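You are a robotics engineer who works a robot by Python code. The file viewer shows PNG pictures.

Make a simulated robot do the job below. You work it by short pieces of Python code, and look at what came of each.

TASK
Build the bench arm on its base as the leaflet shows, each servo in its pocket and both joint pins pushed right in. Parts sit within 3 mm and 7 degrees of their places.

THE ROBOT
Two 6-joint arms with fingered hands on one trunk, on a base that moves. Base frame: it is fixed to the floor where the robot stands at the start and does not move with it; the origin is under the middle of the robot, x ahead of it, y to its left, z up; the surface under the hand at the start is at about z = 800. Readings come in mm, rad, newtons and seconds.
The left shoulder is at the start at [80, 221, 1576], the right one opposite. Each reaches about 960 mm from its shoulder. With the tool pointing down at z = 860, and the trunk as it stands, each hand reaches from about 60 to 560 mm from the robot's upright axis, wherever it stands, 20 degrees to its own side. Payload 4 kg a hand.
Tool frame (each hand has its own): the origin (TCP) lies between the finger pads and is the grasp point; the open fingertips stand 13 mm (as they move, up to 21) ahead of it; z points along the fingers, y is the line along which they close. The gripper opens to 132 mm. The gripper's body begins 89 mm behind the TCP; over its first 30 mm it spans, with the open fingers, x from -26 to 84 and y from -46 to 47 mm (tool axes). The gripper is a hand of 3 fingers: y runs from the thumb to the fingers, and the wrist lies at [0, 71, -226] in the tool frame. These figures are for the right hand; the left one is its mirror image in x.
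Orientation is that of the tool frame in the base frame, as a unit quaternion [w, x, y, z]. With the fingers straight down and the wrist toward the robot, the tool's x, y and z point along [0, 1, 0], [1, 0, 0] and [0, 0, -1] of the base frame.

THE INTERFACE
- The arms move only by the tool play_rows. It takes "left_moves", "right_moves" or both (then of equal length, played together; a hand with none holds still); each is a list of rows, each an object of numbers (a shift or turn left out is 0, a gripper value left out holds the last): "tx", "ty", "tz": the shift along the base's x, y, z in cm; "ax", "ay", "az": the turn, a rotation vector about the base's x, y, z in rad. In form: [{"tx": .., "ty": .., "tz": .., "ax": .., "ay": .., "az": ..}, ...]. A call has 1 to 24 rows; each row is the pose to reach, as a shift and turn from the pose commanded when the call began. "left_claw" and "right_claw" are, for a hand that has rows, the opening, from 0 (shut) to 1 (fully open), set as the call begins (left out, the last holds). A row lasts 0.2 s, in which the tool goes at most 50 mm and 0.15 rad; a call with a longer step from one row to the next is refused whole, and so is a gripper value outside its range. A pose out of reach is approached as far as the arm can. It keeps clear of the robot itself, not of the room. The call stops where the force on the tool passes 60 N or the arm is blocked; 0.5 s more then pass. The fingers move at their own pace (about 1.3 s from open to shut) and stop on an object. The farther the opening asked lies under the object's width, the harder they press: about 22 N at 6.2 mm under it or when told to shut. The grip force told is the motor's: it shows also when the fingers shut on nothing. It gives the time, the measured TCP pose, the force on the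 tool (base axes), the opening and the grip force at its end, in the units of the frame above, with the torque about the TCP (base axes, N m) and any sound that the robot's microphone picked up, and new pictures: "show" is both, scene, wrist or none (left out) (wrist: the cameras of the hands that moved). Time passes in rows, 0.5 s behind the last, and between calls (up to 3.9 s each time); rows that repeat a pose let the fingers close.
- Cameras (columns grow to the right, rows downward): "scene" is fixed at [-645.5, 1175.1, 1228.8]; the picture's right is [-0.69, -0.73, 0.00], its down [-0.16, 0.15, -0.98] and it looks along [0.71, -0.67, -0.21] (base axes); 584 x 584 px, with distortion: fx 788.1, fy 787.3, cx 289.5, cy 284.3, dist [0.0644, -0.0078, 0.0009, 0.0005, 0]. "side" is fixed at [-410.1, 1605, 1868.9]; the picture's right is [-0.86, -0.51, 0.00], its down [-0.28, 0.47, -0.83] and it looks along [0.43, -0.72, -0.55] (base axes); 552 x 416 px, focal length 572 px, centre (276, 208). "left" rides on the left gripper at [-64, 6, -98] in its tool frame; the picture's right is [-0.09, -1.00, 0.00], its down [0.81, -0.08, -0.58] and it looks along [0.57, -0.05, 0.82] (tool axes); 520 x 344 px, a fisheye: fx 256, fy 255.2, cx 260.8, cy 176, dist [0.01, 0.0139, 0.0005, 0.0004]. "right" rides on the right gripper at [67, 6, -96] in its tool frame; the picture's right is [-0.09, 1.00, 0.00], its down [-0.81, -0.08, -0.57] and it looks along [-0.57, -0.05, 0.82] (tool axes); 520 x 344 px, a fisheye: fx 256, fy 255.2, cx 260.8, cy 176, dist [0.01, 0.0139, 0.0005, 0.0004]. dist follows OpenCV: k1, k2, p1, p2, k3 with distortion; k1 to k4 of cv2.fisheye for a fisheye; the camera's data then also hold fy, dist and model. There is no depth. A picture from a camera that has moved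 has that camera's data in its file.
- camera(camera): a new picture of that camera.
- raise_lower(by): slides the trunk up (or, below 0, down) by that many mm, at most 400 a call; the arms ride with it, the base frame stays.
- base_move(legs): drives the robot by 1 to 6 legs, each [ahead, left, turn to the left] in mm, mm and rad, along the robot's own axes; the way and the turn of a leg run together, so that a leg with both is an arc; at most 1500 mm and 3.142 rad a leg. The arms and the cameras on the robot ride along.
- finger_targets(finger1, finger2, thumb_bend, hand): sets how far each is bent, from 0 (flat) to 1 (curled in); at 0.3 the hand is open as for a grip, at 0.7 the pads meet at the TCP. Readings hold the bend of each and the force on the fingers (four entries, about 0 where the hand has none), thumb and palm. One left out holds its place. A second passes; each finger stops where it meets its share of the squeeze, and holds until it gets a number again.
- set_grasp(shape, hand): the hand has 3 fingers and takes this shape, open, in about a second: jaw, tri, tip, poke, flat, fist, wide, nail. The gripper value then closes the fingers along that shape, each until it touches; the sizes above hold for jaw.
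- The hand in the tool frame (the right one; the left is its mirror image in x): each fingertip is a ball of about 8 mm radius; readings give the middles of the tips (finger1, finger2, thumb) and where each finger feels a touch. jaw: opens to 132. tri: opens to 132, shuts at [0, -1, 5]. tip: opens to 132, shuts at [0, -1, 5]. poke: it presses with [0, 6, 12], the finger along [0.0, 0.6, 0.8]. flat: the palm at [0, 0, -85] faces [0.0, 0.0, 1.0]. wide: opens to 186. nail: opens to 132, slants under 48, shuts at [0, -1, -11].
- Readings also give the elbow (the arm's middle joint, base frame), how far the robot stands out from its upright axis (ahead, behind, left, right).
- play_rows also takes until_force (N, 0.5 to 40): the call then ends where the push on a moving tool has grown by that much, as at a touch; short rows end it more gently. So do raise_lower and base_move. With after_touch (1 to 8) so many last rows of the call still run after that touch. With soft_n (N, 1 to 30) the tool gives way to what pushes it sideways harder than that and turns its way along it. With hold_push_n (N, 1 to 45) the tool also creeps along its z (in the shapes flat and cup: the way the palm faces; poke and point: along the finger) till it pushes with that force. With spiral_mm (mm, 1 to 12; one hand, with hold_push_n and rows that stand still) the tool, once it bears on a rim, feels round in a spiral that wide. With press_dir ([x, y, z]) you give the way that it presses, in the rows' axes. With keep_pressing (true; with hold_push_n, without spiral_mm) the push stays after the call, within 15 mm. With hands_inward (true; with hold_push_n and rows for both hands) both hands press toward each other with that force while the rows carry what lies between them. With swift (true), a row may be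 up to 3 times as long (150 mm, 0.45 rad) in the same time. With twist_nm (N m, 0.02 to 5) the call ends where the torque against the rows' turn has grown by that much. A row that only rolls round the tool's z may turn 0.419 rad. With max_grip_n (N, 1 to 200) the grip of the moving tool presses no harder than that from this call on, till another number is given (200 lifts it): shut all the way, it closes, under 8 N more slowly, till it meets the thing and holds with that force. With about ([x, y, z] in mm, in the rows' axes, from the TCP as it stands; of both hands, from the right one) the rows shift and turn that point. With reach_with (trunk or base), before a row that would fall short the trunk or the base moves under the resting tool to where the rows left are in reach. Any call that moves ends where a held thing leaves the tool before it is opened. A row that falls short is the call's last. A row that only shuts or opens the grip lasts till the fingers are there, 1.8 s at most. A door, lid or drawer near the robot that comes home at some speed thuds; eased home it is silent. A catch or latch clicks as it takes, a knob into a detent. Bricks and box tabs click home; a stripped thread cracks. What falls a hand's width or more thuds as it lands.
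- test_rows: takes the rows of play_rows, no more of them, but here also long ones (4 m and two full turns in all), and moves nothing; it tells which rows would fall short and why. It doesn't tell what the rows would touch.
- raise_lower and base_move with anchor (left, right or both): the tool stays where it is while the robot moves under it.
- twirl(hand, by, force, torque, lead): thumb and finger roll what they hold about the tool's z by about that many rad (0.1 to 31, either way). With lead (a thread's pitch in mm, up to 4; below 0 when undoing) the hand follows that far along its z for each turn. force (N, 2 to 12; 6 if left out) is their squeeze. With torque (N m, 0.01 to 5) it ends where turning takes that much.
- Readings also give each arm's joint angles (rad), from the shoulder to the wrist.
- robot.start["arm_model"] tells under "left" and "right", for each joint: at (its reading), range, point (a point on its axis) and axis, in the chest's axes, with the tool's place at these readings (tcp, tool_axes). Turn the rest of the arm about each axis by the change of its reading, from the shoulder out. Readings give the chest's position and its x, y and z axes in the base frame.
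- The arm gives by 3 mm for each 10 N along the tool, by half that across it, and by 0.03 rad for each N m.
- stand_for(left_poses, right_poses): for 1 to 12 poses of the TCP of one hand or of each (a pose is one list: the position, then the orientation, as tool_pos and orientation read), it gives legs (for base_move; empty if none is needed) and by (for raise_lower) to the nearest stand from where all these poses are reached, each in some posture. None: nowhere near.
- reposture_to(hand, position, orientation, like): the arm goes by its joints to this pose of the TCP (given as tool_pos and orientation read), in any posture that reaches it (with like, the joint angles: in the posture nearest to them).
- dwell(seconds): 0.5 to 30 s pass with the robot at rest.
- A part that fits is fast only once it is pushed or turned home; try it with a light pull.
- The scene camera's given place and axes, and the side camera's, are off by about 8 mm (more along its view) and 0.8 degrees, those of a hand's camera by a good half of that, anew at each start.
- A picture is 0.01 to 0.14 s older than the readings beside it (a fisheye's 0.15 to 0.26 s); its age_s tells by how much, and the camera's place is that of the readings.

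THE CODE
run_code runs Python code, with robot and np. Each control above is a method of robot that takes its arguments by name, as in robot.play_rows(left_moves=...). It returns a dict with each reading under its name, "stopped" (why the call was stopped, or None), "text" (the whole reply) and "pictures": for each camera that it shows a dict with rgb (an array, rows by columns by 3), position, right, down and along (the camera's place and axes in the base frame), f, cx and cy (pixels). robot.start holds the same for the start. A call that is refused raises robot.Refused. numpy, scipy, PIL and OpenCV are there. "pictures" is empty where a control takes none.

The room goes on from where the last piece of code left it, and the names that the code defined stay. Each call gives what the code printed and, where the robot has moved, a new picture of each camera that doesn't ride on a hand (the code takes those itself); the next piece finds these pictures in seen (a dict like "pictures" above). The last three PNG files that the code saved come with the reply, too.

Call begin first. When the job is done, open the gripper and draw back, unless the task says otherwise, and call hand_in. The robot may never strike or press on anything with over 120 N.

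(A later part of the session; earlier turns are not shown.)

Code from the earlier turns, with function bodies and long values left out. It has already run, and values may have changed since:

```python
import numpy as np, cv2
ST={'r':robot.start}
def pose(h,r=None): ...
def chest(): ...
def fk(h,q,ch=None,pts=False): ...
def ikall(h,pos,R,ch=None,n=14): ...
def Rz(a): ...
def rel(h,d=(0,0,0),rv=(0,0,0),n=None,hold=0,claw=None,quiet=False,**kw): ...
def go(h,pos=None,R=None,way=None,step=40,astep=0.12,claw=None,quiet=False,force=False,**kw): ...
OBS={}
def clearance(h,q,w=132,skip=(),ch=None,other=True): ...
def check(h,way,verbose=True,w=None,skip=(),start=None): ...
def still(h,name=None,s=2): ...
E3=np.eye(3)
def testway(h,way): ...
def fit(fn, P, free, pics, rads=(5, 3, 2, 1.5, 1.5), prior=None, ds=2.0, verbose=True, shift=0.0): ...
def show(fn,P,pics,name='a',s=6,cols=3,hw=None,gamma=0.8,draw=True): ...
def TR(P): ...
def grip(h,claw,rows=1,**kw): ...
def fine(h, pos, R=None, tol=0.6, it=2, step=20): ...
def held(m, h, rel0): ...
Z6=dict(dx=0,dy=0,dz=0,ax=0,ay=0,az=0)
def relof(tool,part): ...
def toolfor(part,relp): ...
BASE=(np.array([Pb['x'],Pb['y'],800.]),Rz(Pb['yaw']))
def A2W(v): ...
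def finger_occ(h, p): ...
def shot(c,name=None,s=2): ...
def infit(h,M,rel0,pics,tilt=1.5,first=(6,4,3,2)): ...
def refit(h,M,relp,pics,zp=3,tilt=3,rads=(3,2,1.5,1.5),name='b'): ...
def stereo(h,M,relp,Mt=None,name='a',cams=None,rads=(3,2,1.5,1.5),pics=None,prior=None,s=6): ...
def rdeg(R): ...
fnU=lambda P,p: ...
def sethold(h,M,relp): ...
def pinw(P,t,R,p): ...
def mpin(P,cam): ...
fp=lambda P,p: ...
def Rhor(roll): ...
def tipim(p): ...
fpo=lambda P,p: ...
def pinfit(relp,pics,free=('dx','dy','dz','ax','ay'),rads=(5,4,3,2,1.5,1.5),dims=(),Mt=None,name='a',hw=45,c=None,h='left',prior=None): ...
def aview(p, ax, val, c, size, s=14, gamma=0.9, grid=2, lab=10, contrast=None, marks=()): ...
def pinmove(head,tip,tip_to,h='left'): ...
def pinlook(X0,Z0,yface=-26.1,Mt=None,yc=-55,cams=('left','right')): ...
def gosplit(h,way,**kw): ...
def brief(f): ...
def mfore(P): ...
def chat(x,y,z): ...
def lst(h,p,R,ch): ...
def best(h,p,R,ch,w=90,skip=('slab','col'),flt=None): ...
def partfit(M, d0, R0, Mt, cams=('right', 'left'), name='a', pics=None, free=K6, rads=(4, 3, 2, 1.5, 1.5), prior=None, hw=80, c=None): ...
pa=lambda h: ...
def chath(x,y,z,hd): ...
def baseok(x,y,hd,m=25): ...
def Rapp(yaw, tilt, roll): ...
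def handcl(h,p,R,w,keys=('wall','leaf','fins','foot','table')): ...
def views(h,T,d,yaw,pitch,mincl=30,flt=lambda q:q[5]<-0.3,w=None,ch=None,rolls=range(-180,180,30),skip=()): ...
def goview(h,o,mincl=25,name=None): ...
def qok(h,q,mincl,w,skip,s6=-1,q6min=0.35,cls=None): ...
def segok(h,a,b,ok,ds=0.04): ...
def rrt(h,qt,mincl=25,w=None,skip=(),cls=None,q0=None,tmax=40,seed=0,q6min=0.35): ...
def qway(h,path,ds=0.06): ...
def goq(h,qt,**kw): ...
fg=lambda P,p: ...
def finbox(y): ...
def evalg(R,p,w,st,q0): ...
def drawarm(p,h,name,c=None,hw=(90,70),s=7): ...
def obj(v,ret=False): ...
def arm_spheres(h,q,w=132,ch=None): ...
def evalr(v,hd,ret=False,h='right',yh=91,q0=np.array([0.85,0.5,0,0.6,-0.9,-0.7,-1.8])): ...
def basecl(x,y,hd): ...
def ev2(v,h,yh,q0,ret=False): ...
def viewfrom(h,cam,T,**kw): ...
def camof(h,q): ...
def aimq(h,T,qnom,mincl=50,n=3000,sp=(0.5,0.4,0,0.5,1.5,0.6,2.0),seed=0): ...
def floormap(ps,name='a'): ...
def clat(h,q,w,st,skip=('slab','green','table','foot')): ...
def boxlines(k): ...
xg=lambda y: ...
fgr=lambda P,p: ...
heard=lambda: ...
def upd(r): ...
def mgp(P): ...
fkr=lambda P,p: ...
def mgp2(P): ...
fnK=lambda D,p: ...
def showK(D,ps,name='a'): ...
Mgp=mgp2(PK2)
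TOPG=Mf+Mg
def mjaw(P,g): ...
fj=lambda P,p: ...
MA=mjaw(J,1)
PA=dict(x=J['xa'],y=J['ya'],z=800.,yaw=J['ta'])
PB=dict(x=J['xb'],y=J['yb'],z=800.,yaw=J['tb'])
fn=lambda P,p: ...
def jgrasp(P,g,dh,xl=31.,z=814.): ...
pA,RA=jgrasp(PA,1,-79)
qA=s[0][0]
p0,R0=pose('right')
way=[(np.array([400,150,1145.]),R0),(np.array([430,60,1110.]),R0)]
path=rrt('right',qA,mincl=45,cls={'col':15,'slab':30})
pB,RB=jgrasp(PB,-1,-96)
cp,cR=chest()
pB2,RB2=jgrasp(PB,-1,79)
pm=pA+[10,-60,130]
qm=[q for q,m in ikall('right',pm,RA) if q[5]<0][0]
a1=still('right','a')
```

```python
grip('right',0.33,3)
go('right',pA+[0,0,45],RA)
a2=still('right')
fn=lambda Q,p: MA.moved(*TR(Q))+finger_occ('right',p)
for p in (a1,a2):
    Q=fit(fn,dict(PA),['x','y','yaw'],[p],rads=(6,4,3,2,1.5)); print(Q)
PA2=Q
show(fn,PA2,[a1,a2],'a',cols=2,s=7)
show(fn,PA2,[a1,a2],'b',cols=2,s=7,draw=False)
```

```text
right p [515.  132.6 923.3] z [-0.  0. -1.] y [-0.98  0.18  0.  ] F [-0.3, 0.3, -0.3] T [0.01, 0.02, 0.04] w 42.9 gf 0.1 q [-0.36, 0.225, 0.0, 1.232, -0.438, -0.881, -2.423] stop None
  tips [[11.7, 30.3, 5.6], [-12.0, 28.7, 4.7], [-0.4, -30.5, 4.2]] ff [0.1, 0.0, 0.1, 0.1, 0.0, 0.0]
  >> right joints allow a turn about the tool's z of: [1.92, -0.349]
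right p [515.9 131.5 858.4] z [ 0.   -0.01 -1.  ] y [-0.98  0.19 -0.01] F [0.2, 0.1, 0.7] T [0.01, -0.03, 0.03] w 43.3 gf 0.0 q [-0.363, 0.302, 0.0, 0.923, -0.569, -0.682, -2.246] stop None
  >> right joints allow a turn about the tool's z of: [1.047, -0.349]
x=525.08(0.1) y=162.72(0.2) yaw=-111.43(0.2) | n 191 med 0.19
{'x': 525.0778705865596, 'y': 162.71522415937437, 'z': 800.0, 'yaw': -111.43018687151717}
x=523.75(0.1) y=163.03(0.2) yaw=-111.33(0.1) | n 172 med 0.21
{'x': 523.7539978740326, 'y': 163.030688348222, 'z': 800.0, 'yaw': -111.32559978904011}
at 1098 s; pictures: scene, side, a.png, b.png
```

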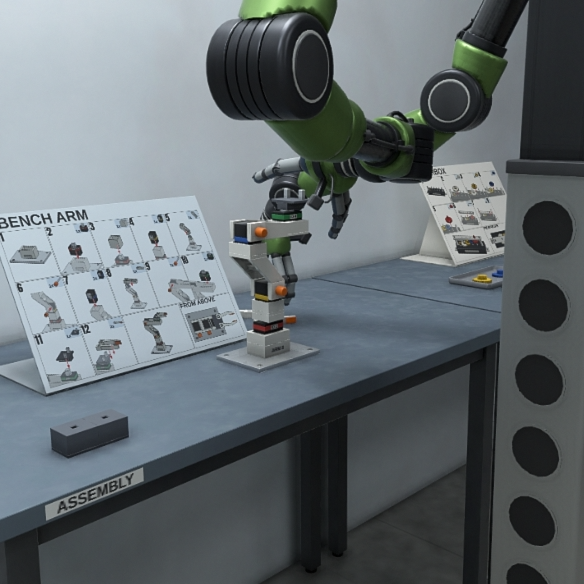

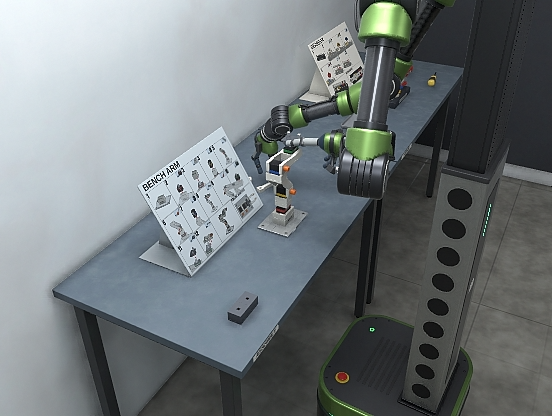

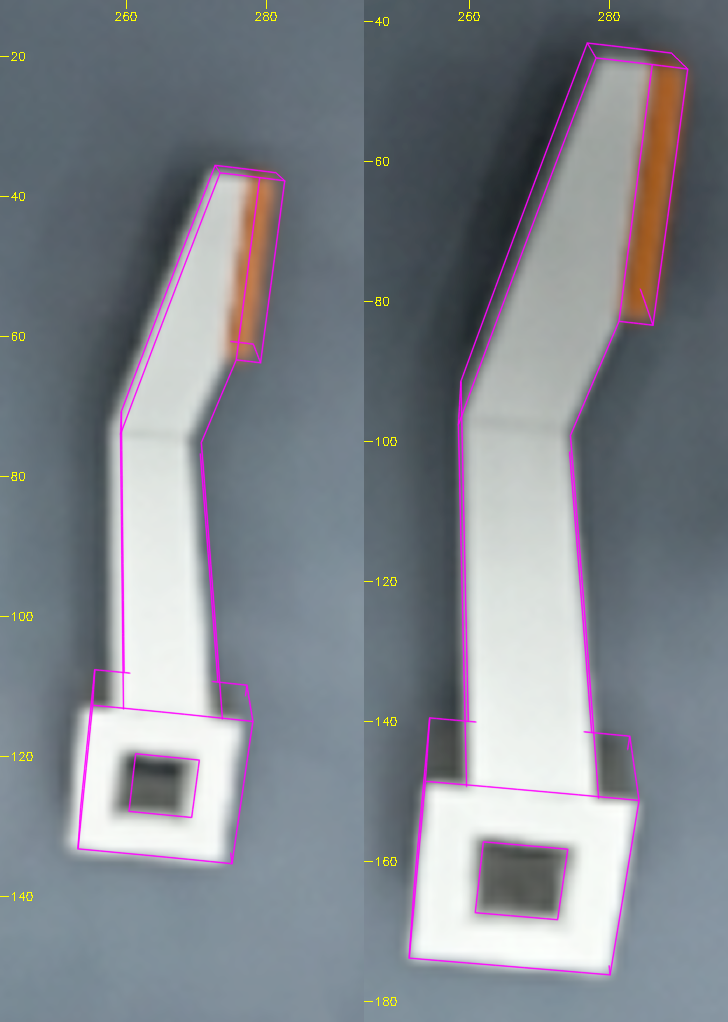

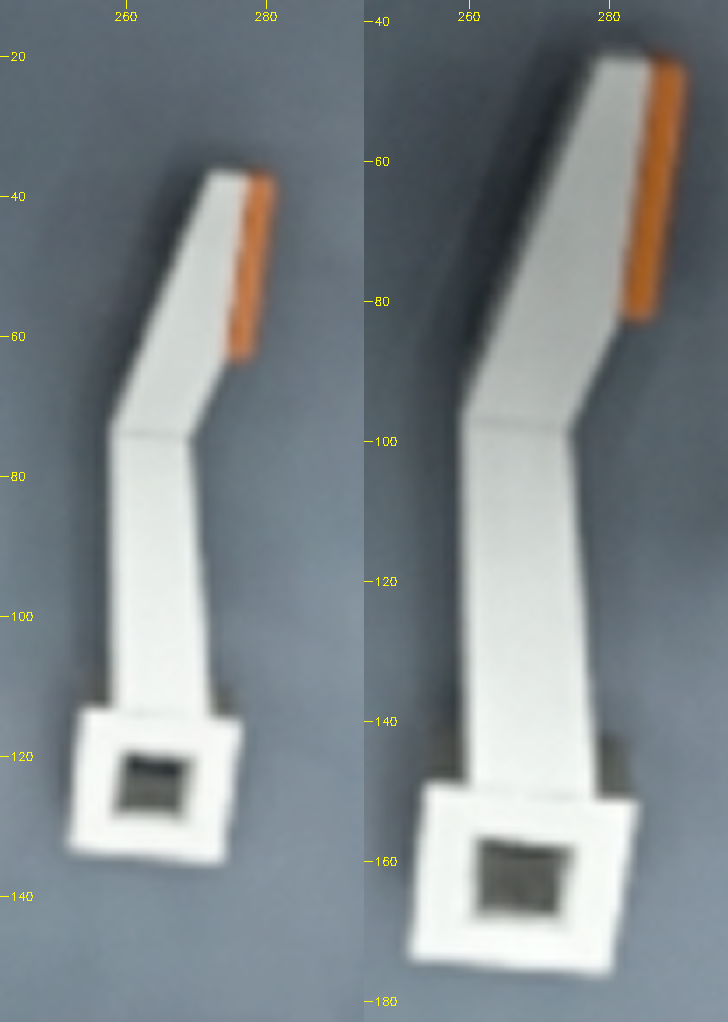

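```python
pA,RA=jgrasp(PA2,1,-79,xl=30.7,z=815.)
go('right',pA+[0,0,12],RA,step=20)
r=go('right',pA,RA,step=4,until_force=4)
b0=fine('right',pA,RA,it=1)
Q=fit(fn,dict(PA2),['x','y','yaw'],[b0],rads=(6,4,3,2,1.5))
rel0=relof(b0['tool'],TR(Q)); print('part in tool',rel0[0])
show(fn,Q,[b0],'a',cols=1,s=5)
```

```text
right p [515.3 135.  828.1] z [-0.  0. -1.] y [-0.98  0.18  0.  ] F [0.3, -0.3, 0.1] T [0.02, 0.03, -0.01] w 43.3 gf 0.0 q [-0.363, 0.38, 0.0, 0.7, -0.668, -0.56, -2.119] stop None
  >> right joints allow a turn about the tool's z of: [0.524, -0.175]
right p [515.7 133.4 815.5] z [-0. -0. -1.] y [-0.98  0.18  0.  ] F [0.4, 0.2, 0.8] T [-0.03, 0.01, -0.03] w 43.3 gf 0.0 q [-0.36, 0.429, 0.0, 0.571, -0.754, -0.499, -2.023] stop None
  >> right joints allow a turn about the tool's z of: [0.349, -0.175]
fine right [515.67 131.87 815.45] err [-0.12  1.41 -0.45] [-0.01  0.26  0.39] F [0.9, 0.3, 0.8]
x=524.50(0.1) y=163.09(0.2) yaw=-111.28(0.1) | n 175 med 0.26
part in tool [-32.31  -2.8   15.5 ]
at 1103 s; pictures: scene, side, a.png
```

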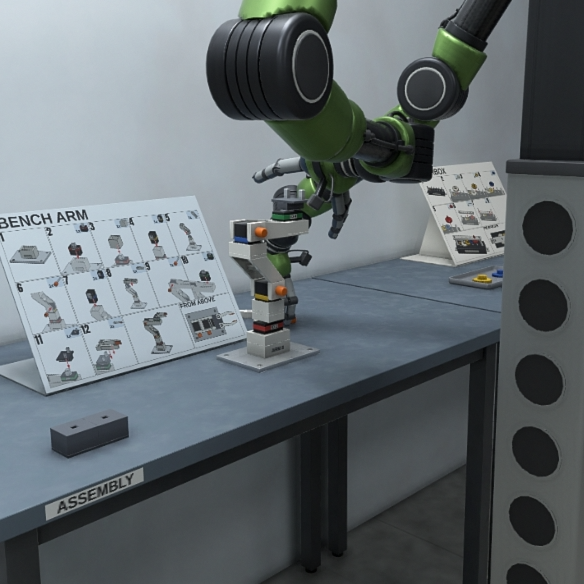

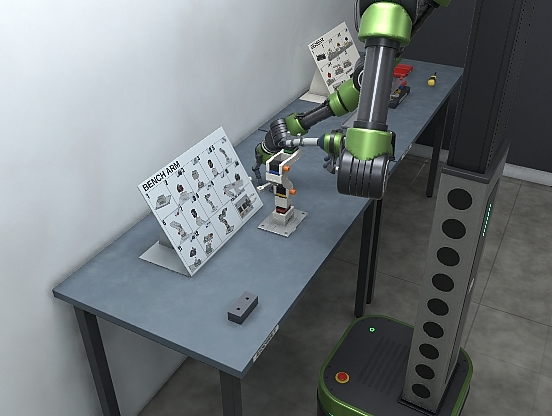

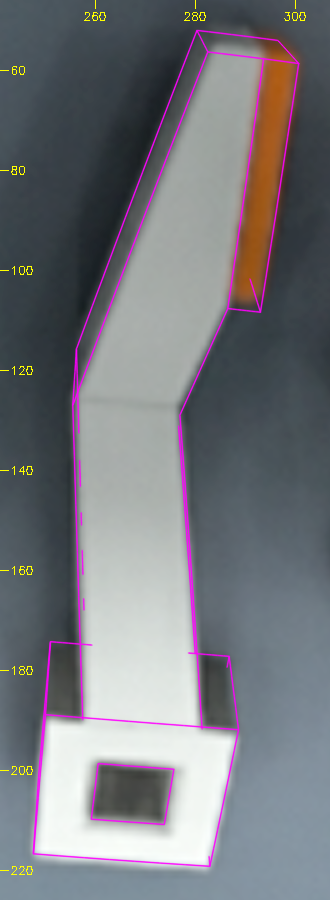

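```python
Qz=fit(fn,dict(Q),['x','y','z','yaw'],[b0],rads=(3,2,1.5)); print(relof(b0['tool'],TR(Qz))[0])
rel('right',(0.4,1.5,-0.3),n=2)
b0=still('right')
Qz=fit(fn,dict(Qz),['x','y','z','yaw'],[b0],rads=(4,3,2,1.5)); rel0=relof(b0['tool'],TR(Qz)); print(rel0[0])
grip('right',0,8)
rel('right',(0,0,30),n=4)
c=still('right','a')
relA=infit('right',MA,rel0,[c]); show(held(MA,'right',relA),Z6,[c],'b',cols=1,gamma=0.7,s=5)
print(relA[0],rdeg(rel0[1].T@relA[1]))
```

```text
x=524.49(0.1) y=163.06(0.2) z=800.02(0.4) yaw=-111.28(0.1) | n 177 med 0.26
[-32.27  -2.8   15.47]
right p [514.9 133.7 815.1] z [ 0.01 -0.   -1.  ] y [-0.98  0.19 -0.01] F [-0.8, -1.6, 2.3] T [0.04, 0.05, 0.0] w 44.3 gf 0.2 q [-0.367, 0.431, 0.0, 0.564, -0.785, -0.499, -1.981] stop None
  >> right joints allow a turn about the tool's z of: [0.349, -0.175]
x=524.39(0.1) y=162.83(0.2) z=800.02(0.4) yaw=-111.26(0.1) | n 171 med 0.24
[-30.09  -2.84  15.46]
right p [514.6 134.1 814.7] z [ 0. -0. -1.] y [-0.98  0.19 -0.  ] F [0.7, 1.0, 0.0] T [0.0, 0.01, 0.01] w 9.1 gf 22.1 q [-0.368, 0.431, 0.0, 0.562, -0.784, -0.499, -1.983] stop None
  tips [[12.6, 14.0, 3.8], [-11.7, 13.6, 5.3], [0.1, -7.8, 2.2]] ff [9.5, 10.7, 0.0, 0.0, 20.0, 0.0]
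  >> right joints allow a turn about the tool's z of: [0.349, -0.175]
right p [514. 135. 845.] z [ 0. -0. -1.] y [-0.98  0.19 -0.  ] F [-0.6, -0.3, -0.7] T [0.01, -0.02, -0.01] w 9.1 gf 21.9 q [-0.368, 0.332, 0.0, 0.831, -0.613, -0.628, -2.185] stop None
  >> right joints allow a turn about the tool's z of: [0.873, -0.349]
dx=-0.99(0.5) dy=0.96(0.4) dz=0.19(0.4) ax=0.03(1.4) ay=-0.13(1.1) az=-1.39(0.3) | n 52 med 0.44
[-30.89  -3.96  15.27] [ 0.03 -0.13 -1.39]
at 1109 s; pictures: scene, side, a.png, b.png
```

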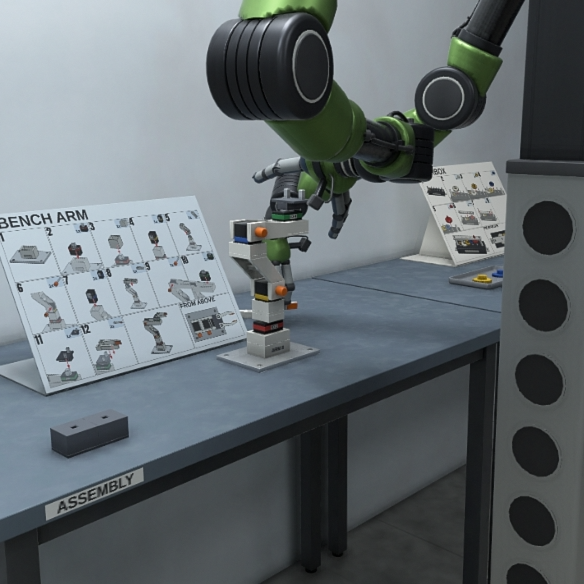

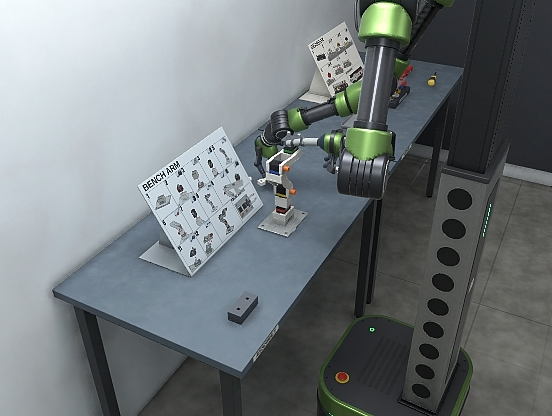

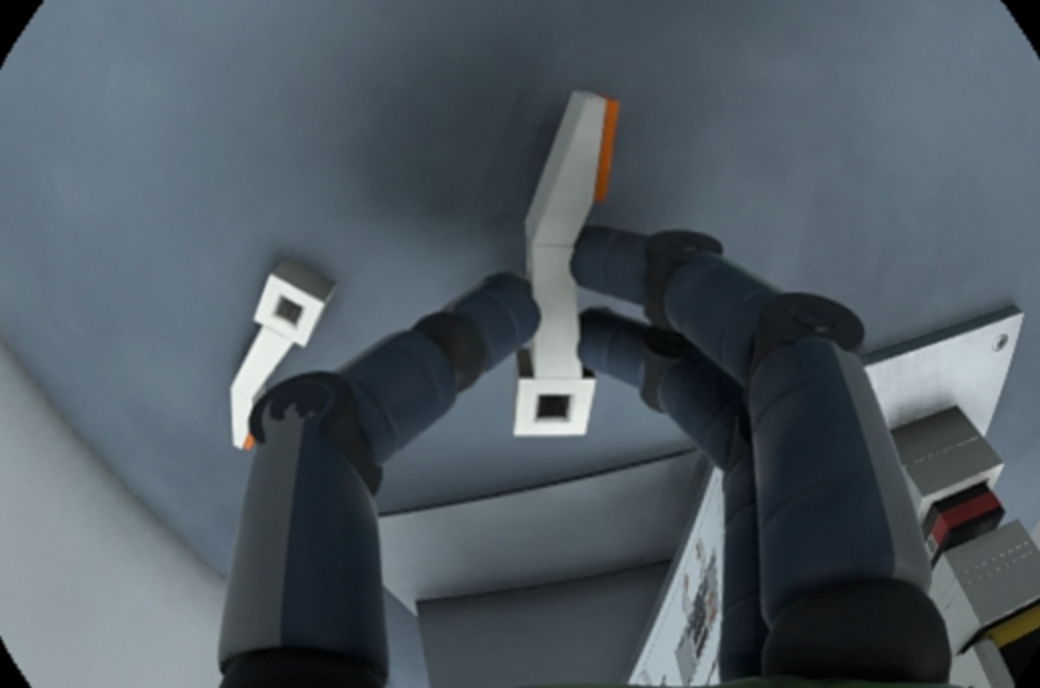

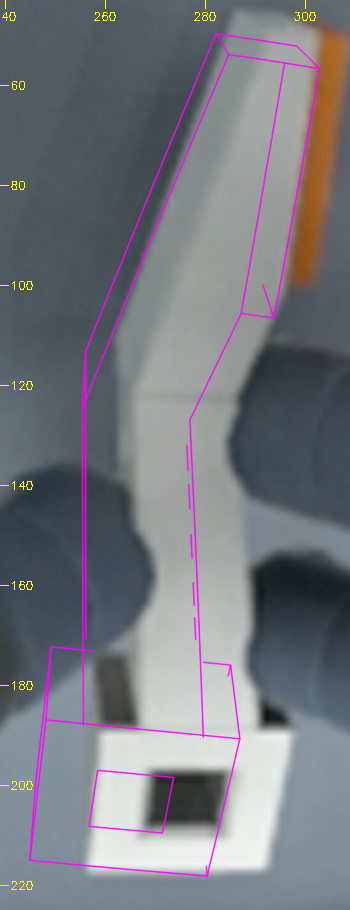

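```python
r0=(rel0[0]+np.array([0.5,3.8,-1]),rel0[1])
relA=refit('right',MA,r0,[c],zp=3,tilt=10,rads=(6,5,4,3,2,1.5,1.5),name='b')
relA=refit('right',MA,relA,[c],zp=3,tilt=10,rads=(3,2,1.5,1.5),name='b')
print(relA[0],rdeg(rel0[1].T@relA[1]))
show(held(MA,'right',relA),Z6,[c],'a',cols=1,gamma=0.6,s=6,draw=False)
```

```text
dx=-0.70(0.3) dy=0.23(0.2) dz=0.97(0.3) ax=6.59(0.9) ay=3.87(1.1) az=0.50(0.3) | n 107 med 0.25
dx=-0.04(0.3) dy=0.04(0.2) dz=-0.00(0.3) ax=0.16(0.9) ay=0.30(1.1) az=-0.09(0.4) | n 106 med 0.25
[-30.27   0.56  13.49] [6.74 4.17 0.42]
at 1109 s; pictures: b.png, a.png
```

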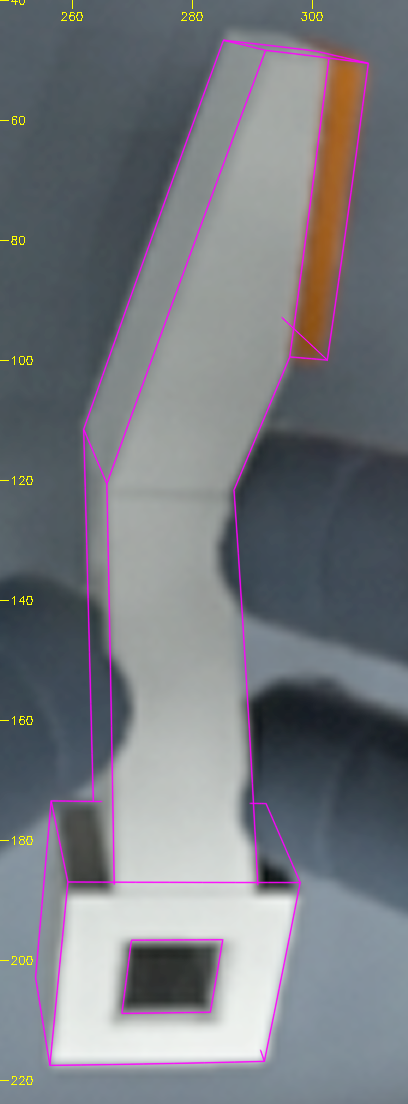

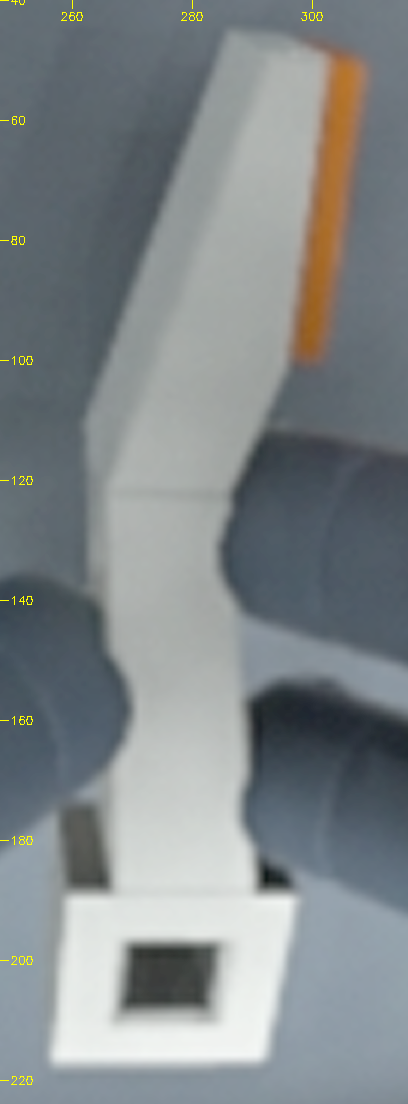

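```python
upd(robot.dwell(seconds=1.0))
tips=np.array(ST['r']['right_fingertips']); print(tips,ST['r']['right_finger forces'])
print((tips-relA[0])@relA[1])
print({k:v for k,v in ST['r'].items() if 'touch' in k})
c2=shot('right')
rr=refit('right',MA,relA,[c2],zp=3,tilt=10,rads=(3,2,1.5,1.5),name='b')
```

```text
[[ 11.7  13.2   3.9]
 [-11.7  13.6   5.3]
 [  0.1  -7.8   2.2]] [9.7, 9.7, 0.1, 0.0, 19.5, 0.0]
[[42.75 -3.64 13.13]
 [19.93 -8.42 10.67]
 [27.6  14.97 11.58]]
{'right_touch': [[11.1, 7.5, 3.8], [-12.1, 8.8, 4.6], [-0.2, -2.0, 2.7]]}
dx=0.24(0.3) dy=-0.06(0.2) dz=0.00(0.3) ax=-0.92(0.8) ay=-0.85(1.0) az=0.39(0.3) | n 111 med 0.28
at 1110 s; pictures: scene, side, b.png
```

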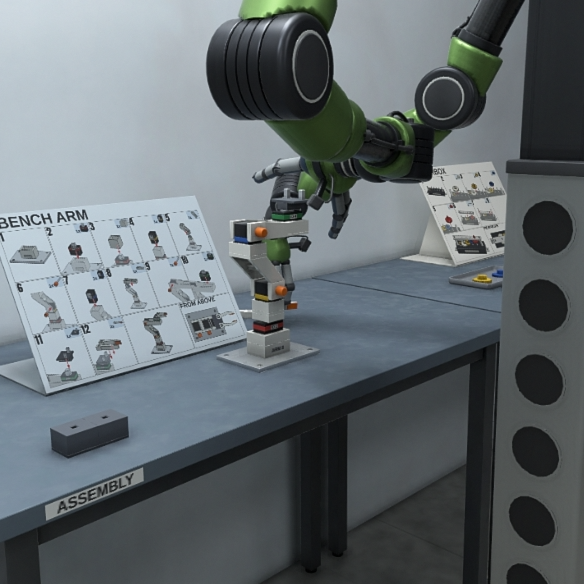

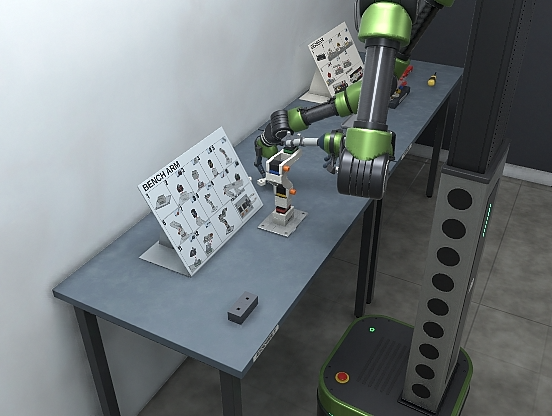

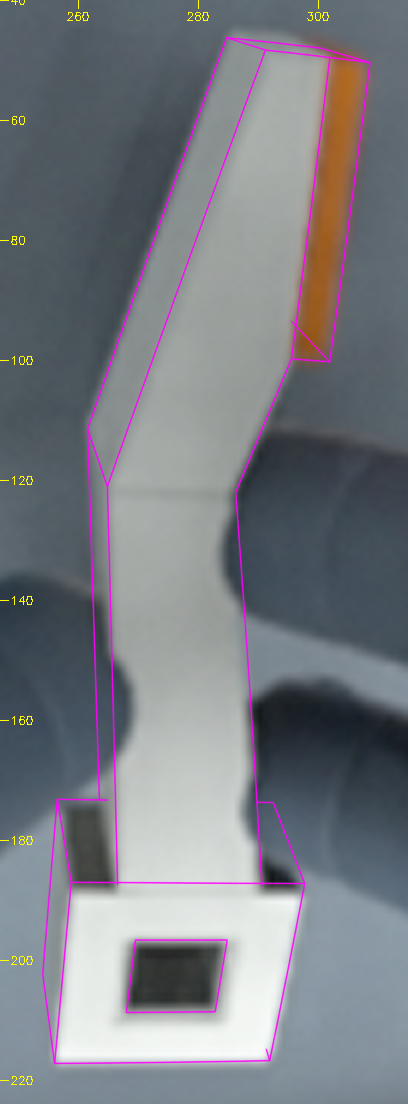

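```python
relA=rr
tp=toolfor((np.array([Qz['x'],Qz['y'],806.]),Rz(Qz['yaw'])),relA)
print(tp, check('right',[tp],True,skip=('slab','jaws','table'),w=10))
go('right',tp[0],tp[1],step=8)
r=rel('right',(0,0,-9),n=9,until_force=2.5)
print(pose('right')[0])
```

```text
check right err 2.3 margin 0.18 q [-0.35  0.64  0.    0.21 -0.77 -0.46 -1.97] {'foreA': 42, 'greenA': 46, 'gpA': 32}
(array([520.71, 133.43, 820.44]), array([[-0.2 , -0.97, -0.11],
       [-0.98,  0.2 , -0.01],
       [ 0.04,  0.11, -0.99]])) (2.3325110174438697, 0.17635598319031914, array([-0.35,  0.64,  0.  ,  0.21, -0.77, -0.46, -1.97]))
right p [520.  133.6 819.8] z [-0.12 -0.01 -0.99] y [-0.97  0.2   0.11] F [-0.5, 0.9, -0.3] T [0.0, 0.0, -0.02] w 8.5 gf 21.6 q [-0.347, 0.646, 0.0, 0.202, -0.766, -0.459, -1.979] stop None
  >> right joints allow a turn about the tool's z of: [0.0, -0.175]
right p [520.3 133.6 820.3] z [-0.12 -0.01 -0.99] y [-0.97  0.2   0.11] F [-0.1, 0.2, 0.1] T [0.01, 0.02, -0.02] w 9.1 gf 22.3 q [-0.347, 0.661, 0.0, 0.175, -0.785, -0.45, -1.958] stop None
  >> right hand out of reach, approached as far as the arm can: row 2 (row 2: the arm is stretched; short by 4.0 mm and 0.0 rad)
  >> right joints allow a turn about the tool's z of: [0.0, -0.175]
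[520.3 133.6 820.3]
at 1112 s; pictures: scene, side
```

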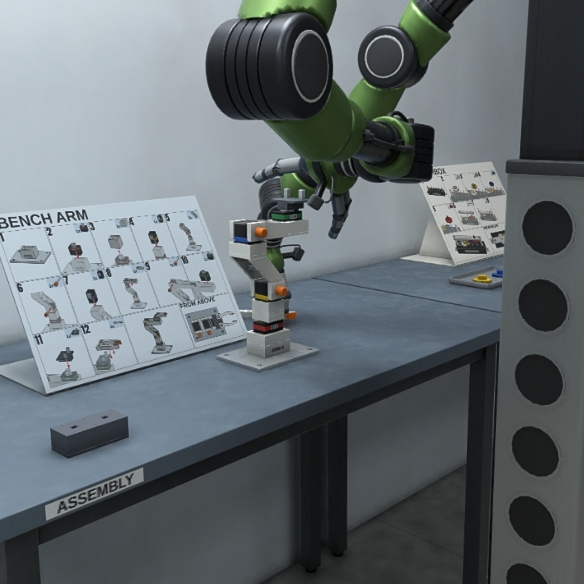

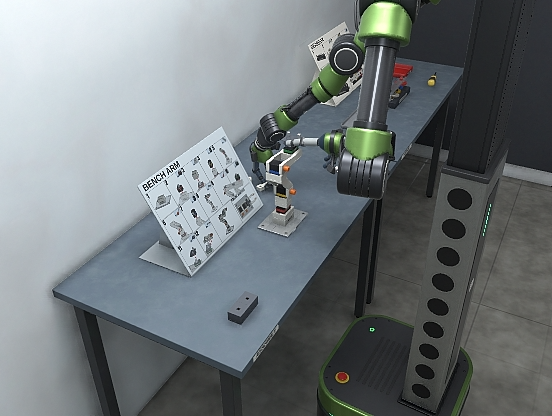

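```python
p0,R0=pose('right')
way=[(p0+[-5,-15,6],R0),(p0+[-20,-50,4],R0)]
print(check('right',way+[(p0+[-20,-50,-8],R0)],True,skip=('slab','jaws','table'),w=10))
go('right',way=way,step=12,force=True)
r=rel('right',(0,0,-14),n=14,until_force=2.5)
print(pose('right')[0])
```

```text
check right err 17.0 margin 0.0 q [-0.26  0.69  0.    0.03 -0.9  -0.36 -1.9 ] {'gpA': 52}
(17.016421291286132, 5.342948306008566e-16, array([-0.26,  0.69,  0.  ,  0.03, -0.9 , -0.36, -1.9 ]))
right p [497.8  83.3 824.2] z [-0.12 -0.01 -0.99] y [-0.97  0.2   0.11] F [0.0, 0.1, 0.0] T [0.01, 0.02, 0.0] w 9.1 gf 21.8 q [-0.258, 0.351, 0.0, 0.757, -0.464, -0.632, -2.388] stop None
  >> right joints allow a turn about the tool's z of: [0.698, -0.175]
right p [500.8  83.6 815.2] z [-0.12 -0.01 -0.99] y [-0.97  0.2   0.11] F [0.1, 0.5, 0.1] T [-0.03, 0.01, 0.0] w 8.6 gf 21.9 q [-0.258, 0.384, 0.0, 0.672, -0.501, -0.586, -2.344] stop stopped in row 12 (right hand): the force on the tool changed by as much as was asked; the commanded pose now lies on the row's line, as far along as the tool got
  >> right joints allow a turn about the tool's z of: [0.524, -0.175]
  >> stopped in row 12 (right hand): the force on the tool changed by as much as was asked; the commanded pose now lies on the row's line, as far along as the tool got
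[500.8  83.6 815.2]
at 1117 s; pictures: scene, side
```

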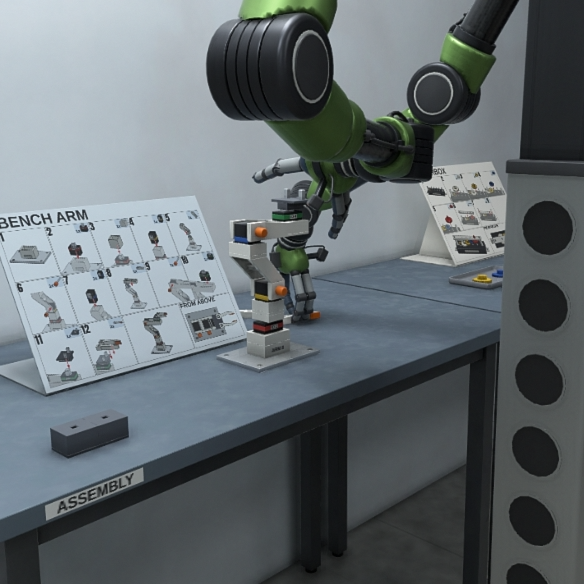

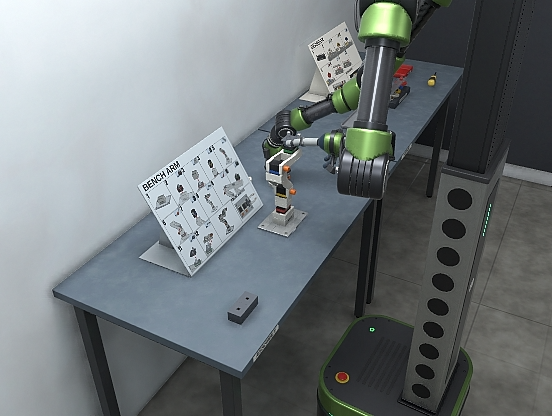

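```python
grip('right',0.13,4)
r=rel('right',(0,0,-6),n=12,until_force=2.5)
p,R=pose('right'); print('ball z',(np.array(ST['r']['right_fingertips'])@R.T+p)[:,2])
grip('right',0,8,max_grip_n=3)
p,R=pose('right'); print('ball z',(np.array(ST['r']['right_fingertips'])@R.T+p)[:,2])
c=still('right','a')
```

```text
right p [499.3  82.6 816.1] z [-0.11 -0.01 -0.99] y [-0.97  0.2   0.11] F [0.2, -0.2, 2.3] T [0.03, -0.03, -0.02] w 13.3 gf 0.0 q [-0.258, 0.382, 0.0, 0.675, -0.501, -0.586, -2.344] stop None
  tips [[12.5, 14.2, 4.7], [-11.4, 14.9, 4.5], [0.2, -13.0, 3.8]] ff [0.1, 0.0, 0.0, 0.1, 1.9, 0.0]
  >> right joints allow a turn about the tool's z of: [0.524, -0.175]
right p [499.   83.1 816.1] z [-0.12 -0.01 -0.99] y [-0.97  0.2   0.11] F [0.5, -0.1, 0.3] T [0.03, 0.0, 0.05] w 13.8 gf 0.1 q [-0.26, 0.38, 0.0, 0.679, -0.499, -0.59, -2.346] stop stopped in row 4 (right hand): the force on the tool changed by as much as was asked; the commanded pose now lies on the row's line, as far along as the tool got
  >> right joints allow a turn about the tool's z of: [0.524, -0.175]
  >> stopped in row 4 (right hand): the force on the tool changed by as much as was asked; the commanded pose now lies on the row's line, as far along as the tool got
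ball z [813.42 812.93 810.32]
right p [499.8  84.5 815.2] z [-0.12 -0.01 -0.99] y [-0.97  0.2   0.11] F [0.6, -0.4, 1.1] T [-0.04, 0.02, 0.04] w 7.9 gf 2.8 q [-0.26, 0.38, 0.0, 0.679, -0.499, -0.59, -2.346] stop None
  tips [[11.6, 13.0, 5.3], [-12.2, 13.2, 5.4], [-0.2, -12.3, 2.9]] ff [1.6, 1.6, 0.0, 0.0, 3.9, 0.0]
  >> right joints allow a turn about the tool's z of: [0.524, -0.175]
ball z [811.76 810.92 810.94]
at 1123 s; pictures: scene, side, a.png
```

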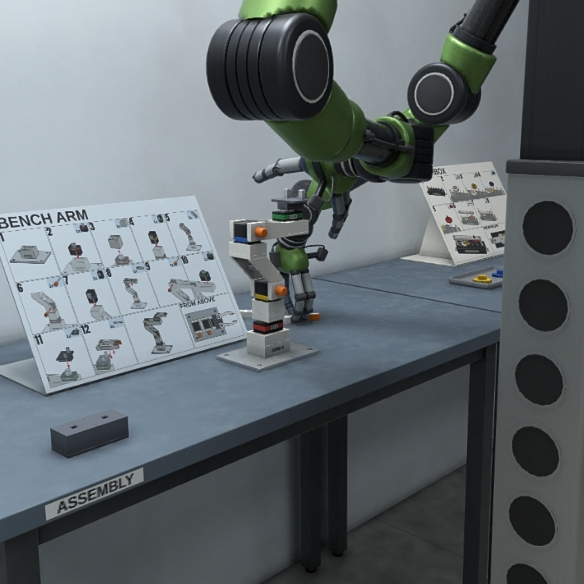

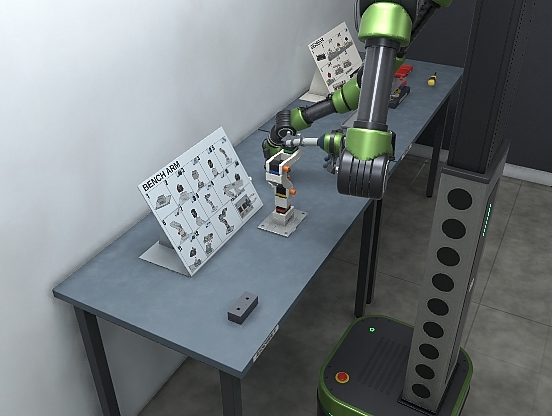

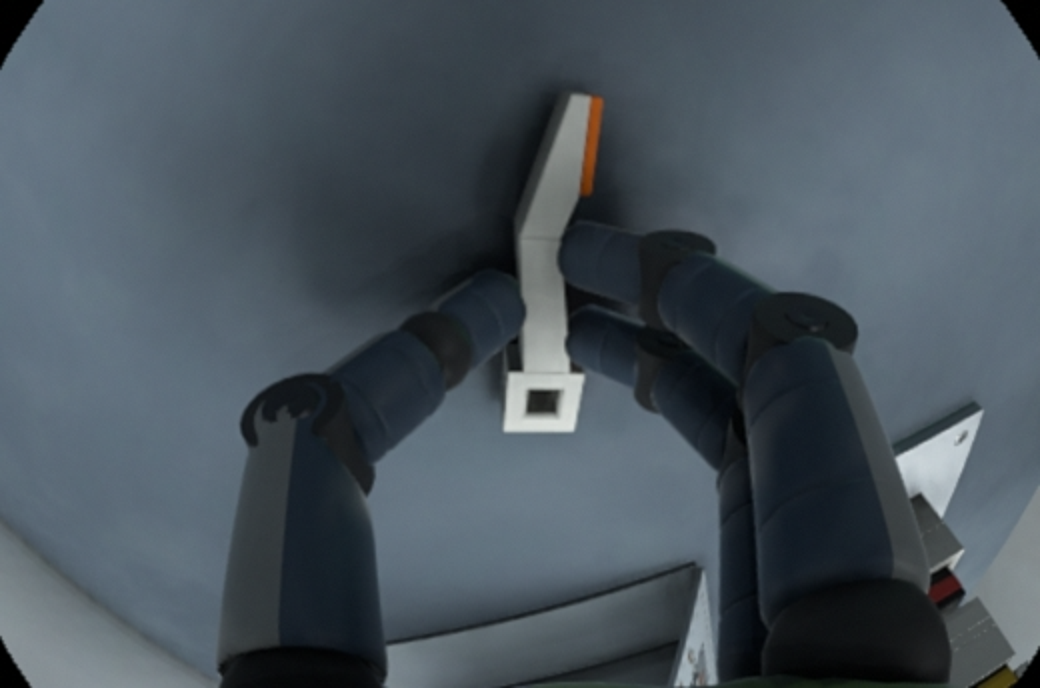

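```python
r=rel('right',(0,0,-3),n=6,until_force=6)
p,R=pose('right'); print('ball z',(np.array(ST['r']['right_fingertips'])@R.T+p)[:,2],ST['r']['right_finger forces'],ST['r']['right_touch'])
grip('right',0,6,max_grip_n=16)
p,R=pose('right'); print('ball z',(np.array(ST['r']['right_fingertips'])@R.T+p)[:,2],ST['r']['right_touch'])
rel('right',(0,0,25),n=5)
c=still('right')
r0=(relA[0]+np.array([0,-1,-1.5]),relA[1])
relA=refit('right',MA,r0,[c],zp=3,tilt=10,rads=(6,5,4,3,2,1.5,1.5),name='b')
relA=refit('right',MA,relA,[c],zp=3,tilt=10,rads=(3,2,1.5,1.5),name='b')
print(relA[0],rdeg(rel0[1].T@relA[1]))
tips=np.array(ST['r']['right_fingertips']); print((tips-relA[0])@relA[1])
```

```text
right p [499.7  83.4 816. ] z [-0.12 -0.01 -0.99] y [-0.97  0.2   0.11] F [-0.5, 0.4, 1.3] T [0.01, 0.01, 0.0] w 7.9 gf 3.1 q [-0.258, 0.384, 0.0, 0.674, -0.499, -0.588, -2.346] stop stopped in row 6 (right hand): the force on the tool changed by as much as was asked; the commanded pose now lies on the row's line, as far along as the tool got
  >> right joints allow a turn about the tool's z of: [0.524, -0.175]
  >> stopped in row 6 (right hand): the force on the tool changed by as much as was asked; the commanded pose now lies on the row's line, as far along as the tool got
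ball z [812.56 811.72 810.54] [1.8, 2.0, 0.0, 0.0, 4.6, 0.0] [[10.8, 5.5, 4.2], [-12.5, 6.8, 4.9], [-0.4, -5.7, 7.1]]
right p [499.1  83.7 815.4] z [-0.12 -0.01 -0.99] y [-0.97  0.2   0.11] F [0.0, -0.9, 1.8] T [-0.03, 0.02, 0.01] w 6.6 gf 16.0 q [-0.258, 0.38, 0.0, 0.675, -0.499, -0.588, -2.346] stop None
  tips [[11.9, 11.5, 4.7], [-12.3, 12.1, 5.0], [-0.3, -10.7, 2.6]] ff [7.4, 7.9, 0.0, 0.0, 15.3, 0.0]
  >> right joints allow a turn about the tool's z of: [0.524, -0.175]
ball z [812.4  811.39 811.61] [[10.8, 6.3, 3.9], [-12.3, 6.9, 4.0], [-0.1, -3.8, 4.3]]
right p [499.7  82.6 840.2] z [-0.12 -0.01 -0.99] y [-0.97  0.2   0.11] F [-0.2, -0.5, -0.4] T [0.02, -0.01, 0.0] w 6.6 gf 16.0 q [-0.258, 0.314, 0.0, 0.869, -0.426, -0.7, -2.436] stop None
  >> right joints allow a turn about the tool's z of: [0.873, -0.175]
dx=-0.11(0.2) dy=1.47(0.2) dz=-2.05(0.3) ax=1.30(0.8) ay=2.77(0.9) az=-0.58(0.3) | n 115 med 0.23
dx=-0.02(0.2) dy=-0.00(0.2) dz=-0.03(0.3) ax=0.03(0.8) ay=0.03(0.9) az=-0.01(0.3) | n 115 med 0.24
[-29.99  -2.02  13.92] [7.14 6.13 0.32]
[[42.41 -4.31 14.36]
 [18.84 -9.4  12.21]
 [26.41 15.34 12.34]]
at 1128 s; pictures: scene, side, b.png
```

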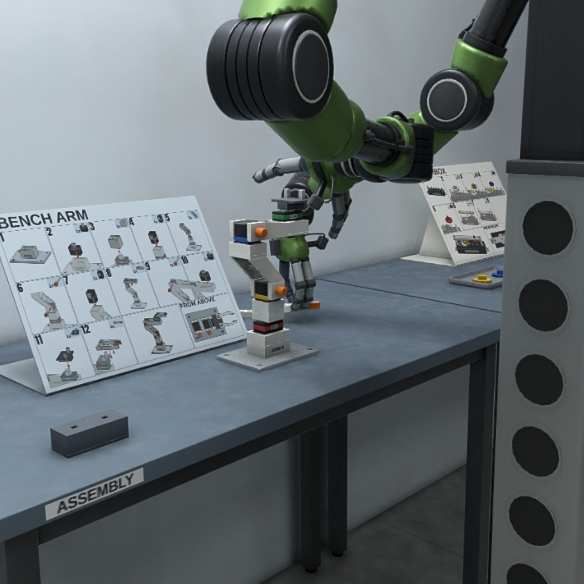

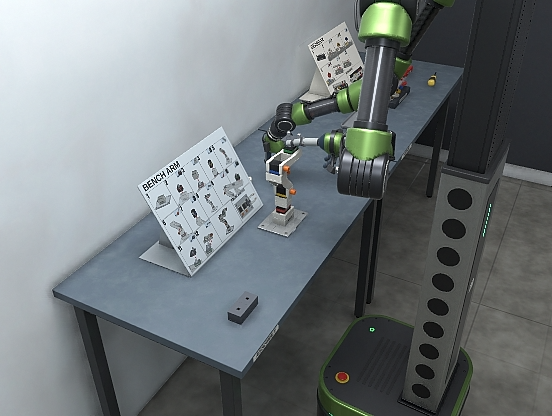

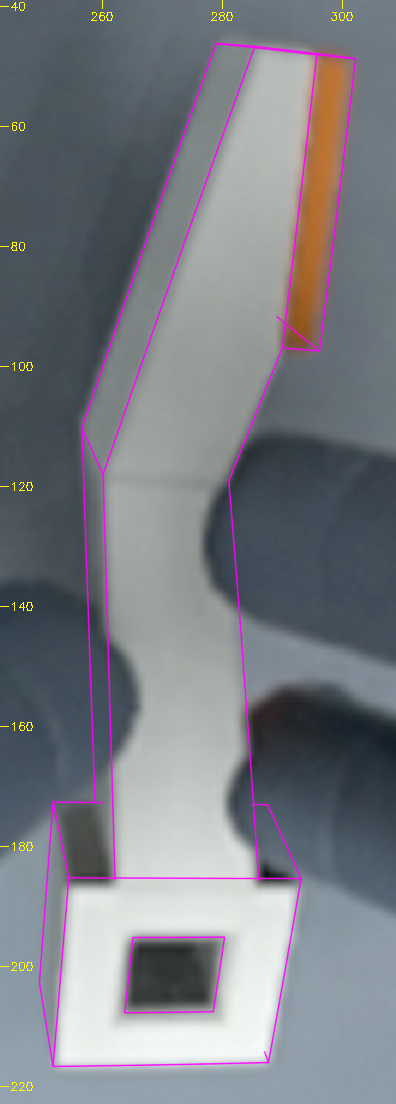

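```python
sethold('right',MA,relA)
TOPP=TOPG+Mgp.moved(np.array([51.1,0.07,258.26]),E3)
atA=np.array([68.3,18.2,310.])
tp=toolfor((A2W(atA),BASE[1]),relA); print(tp)
s=[(q,m) for q,m in ikall('right',*tp) if q[5]<0]; print(s)
p0,R0=pose('right')
w1=(np.array([490,70,960.]),R0)
w2=(np.array([430,110,1140.]),tp[1])
w3=(tp[0]+[0,0,15],tp[1])
way=[w1,w2,w3,tp]
print(check('right',way,True,w=10))
tq=toolfor((A2W((68.3,18.2,274.9)),BASE[1]),relA)
q=[q for q,m in ikall('right',*tq) if q[5]<0][0]; print(q,{k:round(v) for k,v in clearance('right',q,10).items() if v<90})
```

```text
(array([ 388.13,  189.65, 1126.43]), array([[ 0.23, -0.97, -0.12],
       [-0.97, -0.22, -0.11],
       [ 0.08,  0.14, -0.99]]))
[(array([-0.58,  0.12,  0.  ,  1.99, -0.25, -1.6 , -2.89]), 0.11393038087071483)]
check right err 16.2 margin 0.0 q [-0.58  0.12  0.    1.99 -0.25 -1.6  -2.89] {'table': 42, 'jaws': 29, 'slab': -10, 'greenA': 36, 'gpA': 15}
(16.19293145843484, 1.3322676295501878e-15, array([-0.58,  0.12,  0.  ,  1.99, -0.25, -1.6 , -2.89]))
[-0.58  0.09  0.    1.92 -0.25 -1.5  -2.86] {'foreA': 26, 'greenA': 1, 'gpA': -20}
at 1128 s; pictures: none, as the robot has not moved
```

```python
w1=(np.array([490,80,900.]),R0)
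w2=(np.array([470,110,1145.]),R0)
w3=(tp[0]+[10,-10,25],Rz(-10)@tp[1])
way=[w1,w2,w3,(tp[0]+[0,0,10],tp[1]),tp]
for k in range(1,6): print(check('right',way[:k],True,w=10,skip=('slab','jaws','table')))
print(testway('right',way))
```

```text
check right err 0.0 margin 0.45 q [-0.26  0.21  0.    1.2  -0.34 -0.91 -2.56] {}
(4.34115237459867e-12, 0.4468459108828253, array([-0.26,  0.21,  0.  ,  1.2 , -0.34, -0.91, -2.56]))
check right err 0.0 margin 0.29 q [-0.34  0.24  0.    1.88 -0.31 -1.62 -2.72] {}
(4.34115237459867e-12, 0.28617390949685007, array([-0.34,  0.24,  0.  ,  1.88, -0.31, -1.62, -2.72]))
check right err 0.0 margin 0.22 q [-0.56  0.18  0.    2.   -0.32 -1.7  -2.78] {'gpA': 40}
(1.643560256645271e-07, 0.21834187227707647, array([-0.56,  0.18,  0.  ,  2.  , -0.32, -1.7 , -2.78]))
check right err 0.0 margin 0.11 q [-0.58  0.14  0.    2.   -0.25 -1.63 -2.9 ] {'greenA': 46, 'gpA': 25}
(1.6954616911106695e-06, 0.10683626622831488, array([-0.58,  0.14,  0.  ,  2.  , -0.25, -1.63, -2.9 ]))
check right err 0.0 margin 0.11 q [-0.58  0.12  0.    1.99 -0.25 -1.6  -2.89] {'greenA': 36, 'gpA': 15}
(1.6954616911106695e-06, 0.10683626622831488, array([-0.58,  0.12,  0.  ,  1.99, -0.25, -1.6 , -2.89]))
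(True, 'every row is in reach\nright fingertips at the last pose, as now bent (base frame): [[379.0, 176.0, 1124.0], [373.0, 199.0, 1122.0], [397.0, 192.0, 1122.0]]')
at 1128 s; pictures: scene, side
```

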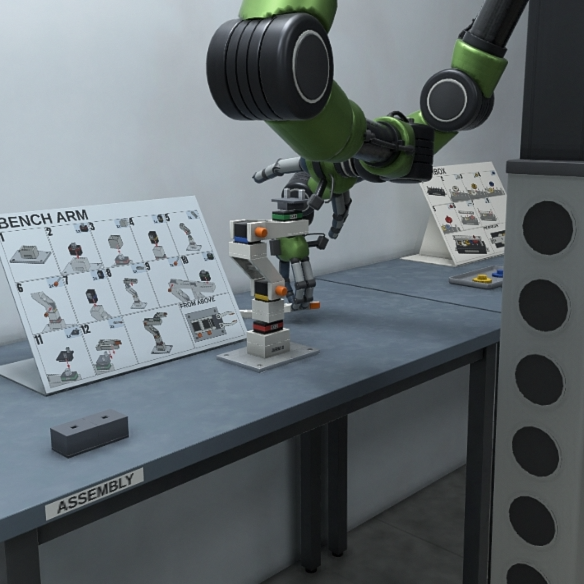

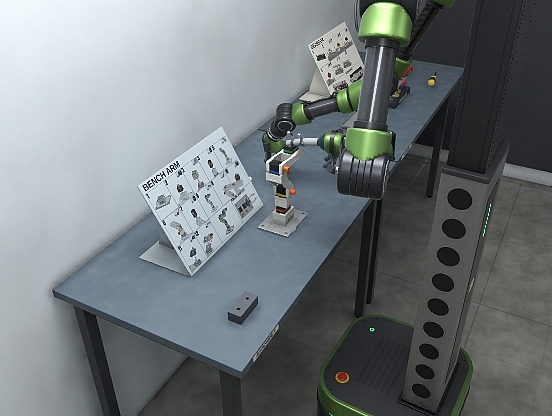

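```python
go('right',way=way[:4],step=25,astep=0.08)
go('right',*tp,step=10)
d,Rp,relA=stereo('right',MA,relA,Mt=TOPP)
shot('right','b'); shot('left','c')
```

```text
right p [ 388.2  191.  1136.8] z [-0.12 -0.1  -0.99] y [-0.97 -0.21  0.14] F [0.7, 0.2, 0.4] T [0.01, 0.03, 0.0] w 6.5 gf 16.3 q [-0.578, 0.126, 0.0, 2.018, -0.241, -1.632, -2.89] stop None
  >> right joints allow a turn about the tool's z of: [1.047, 0.0]
right p [ 387.9  188.4 1127.2] z [-0.12 -0.12 -0.99] y [-0.96 -0.22  0.15] F [0.1, 0.2, 0.9] T [0.02, 0.04, -0.01] w 6.5 gf 16.0 q [-0.583, 0.115, 0.0, 1.998, -0.25, -1.606, -2.896] stop None
  >> right joints allow a turn about the tool's z of: [1.047, 0.0]
reg [array([ 0.05, -0.98,  0.54]), array([ 1.7 , -0.5 , -0.38])] inhand [ 0.53 -0.27  1.05 -2.18 -2.77  0.89] | at [ 69.17  18.49 310.51]
at 1134 s; pictures: scene, side, a.png, b.png, c.png
```

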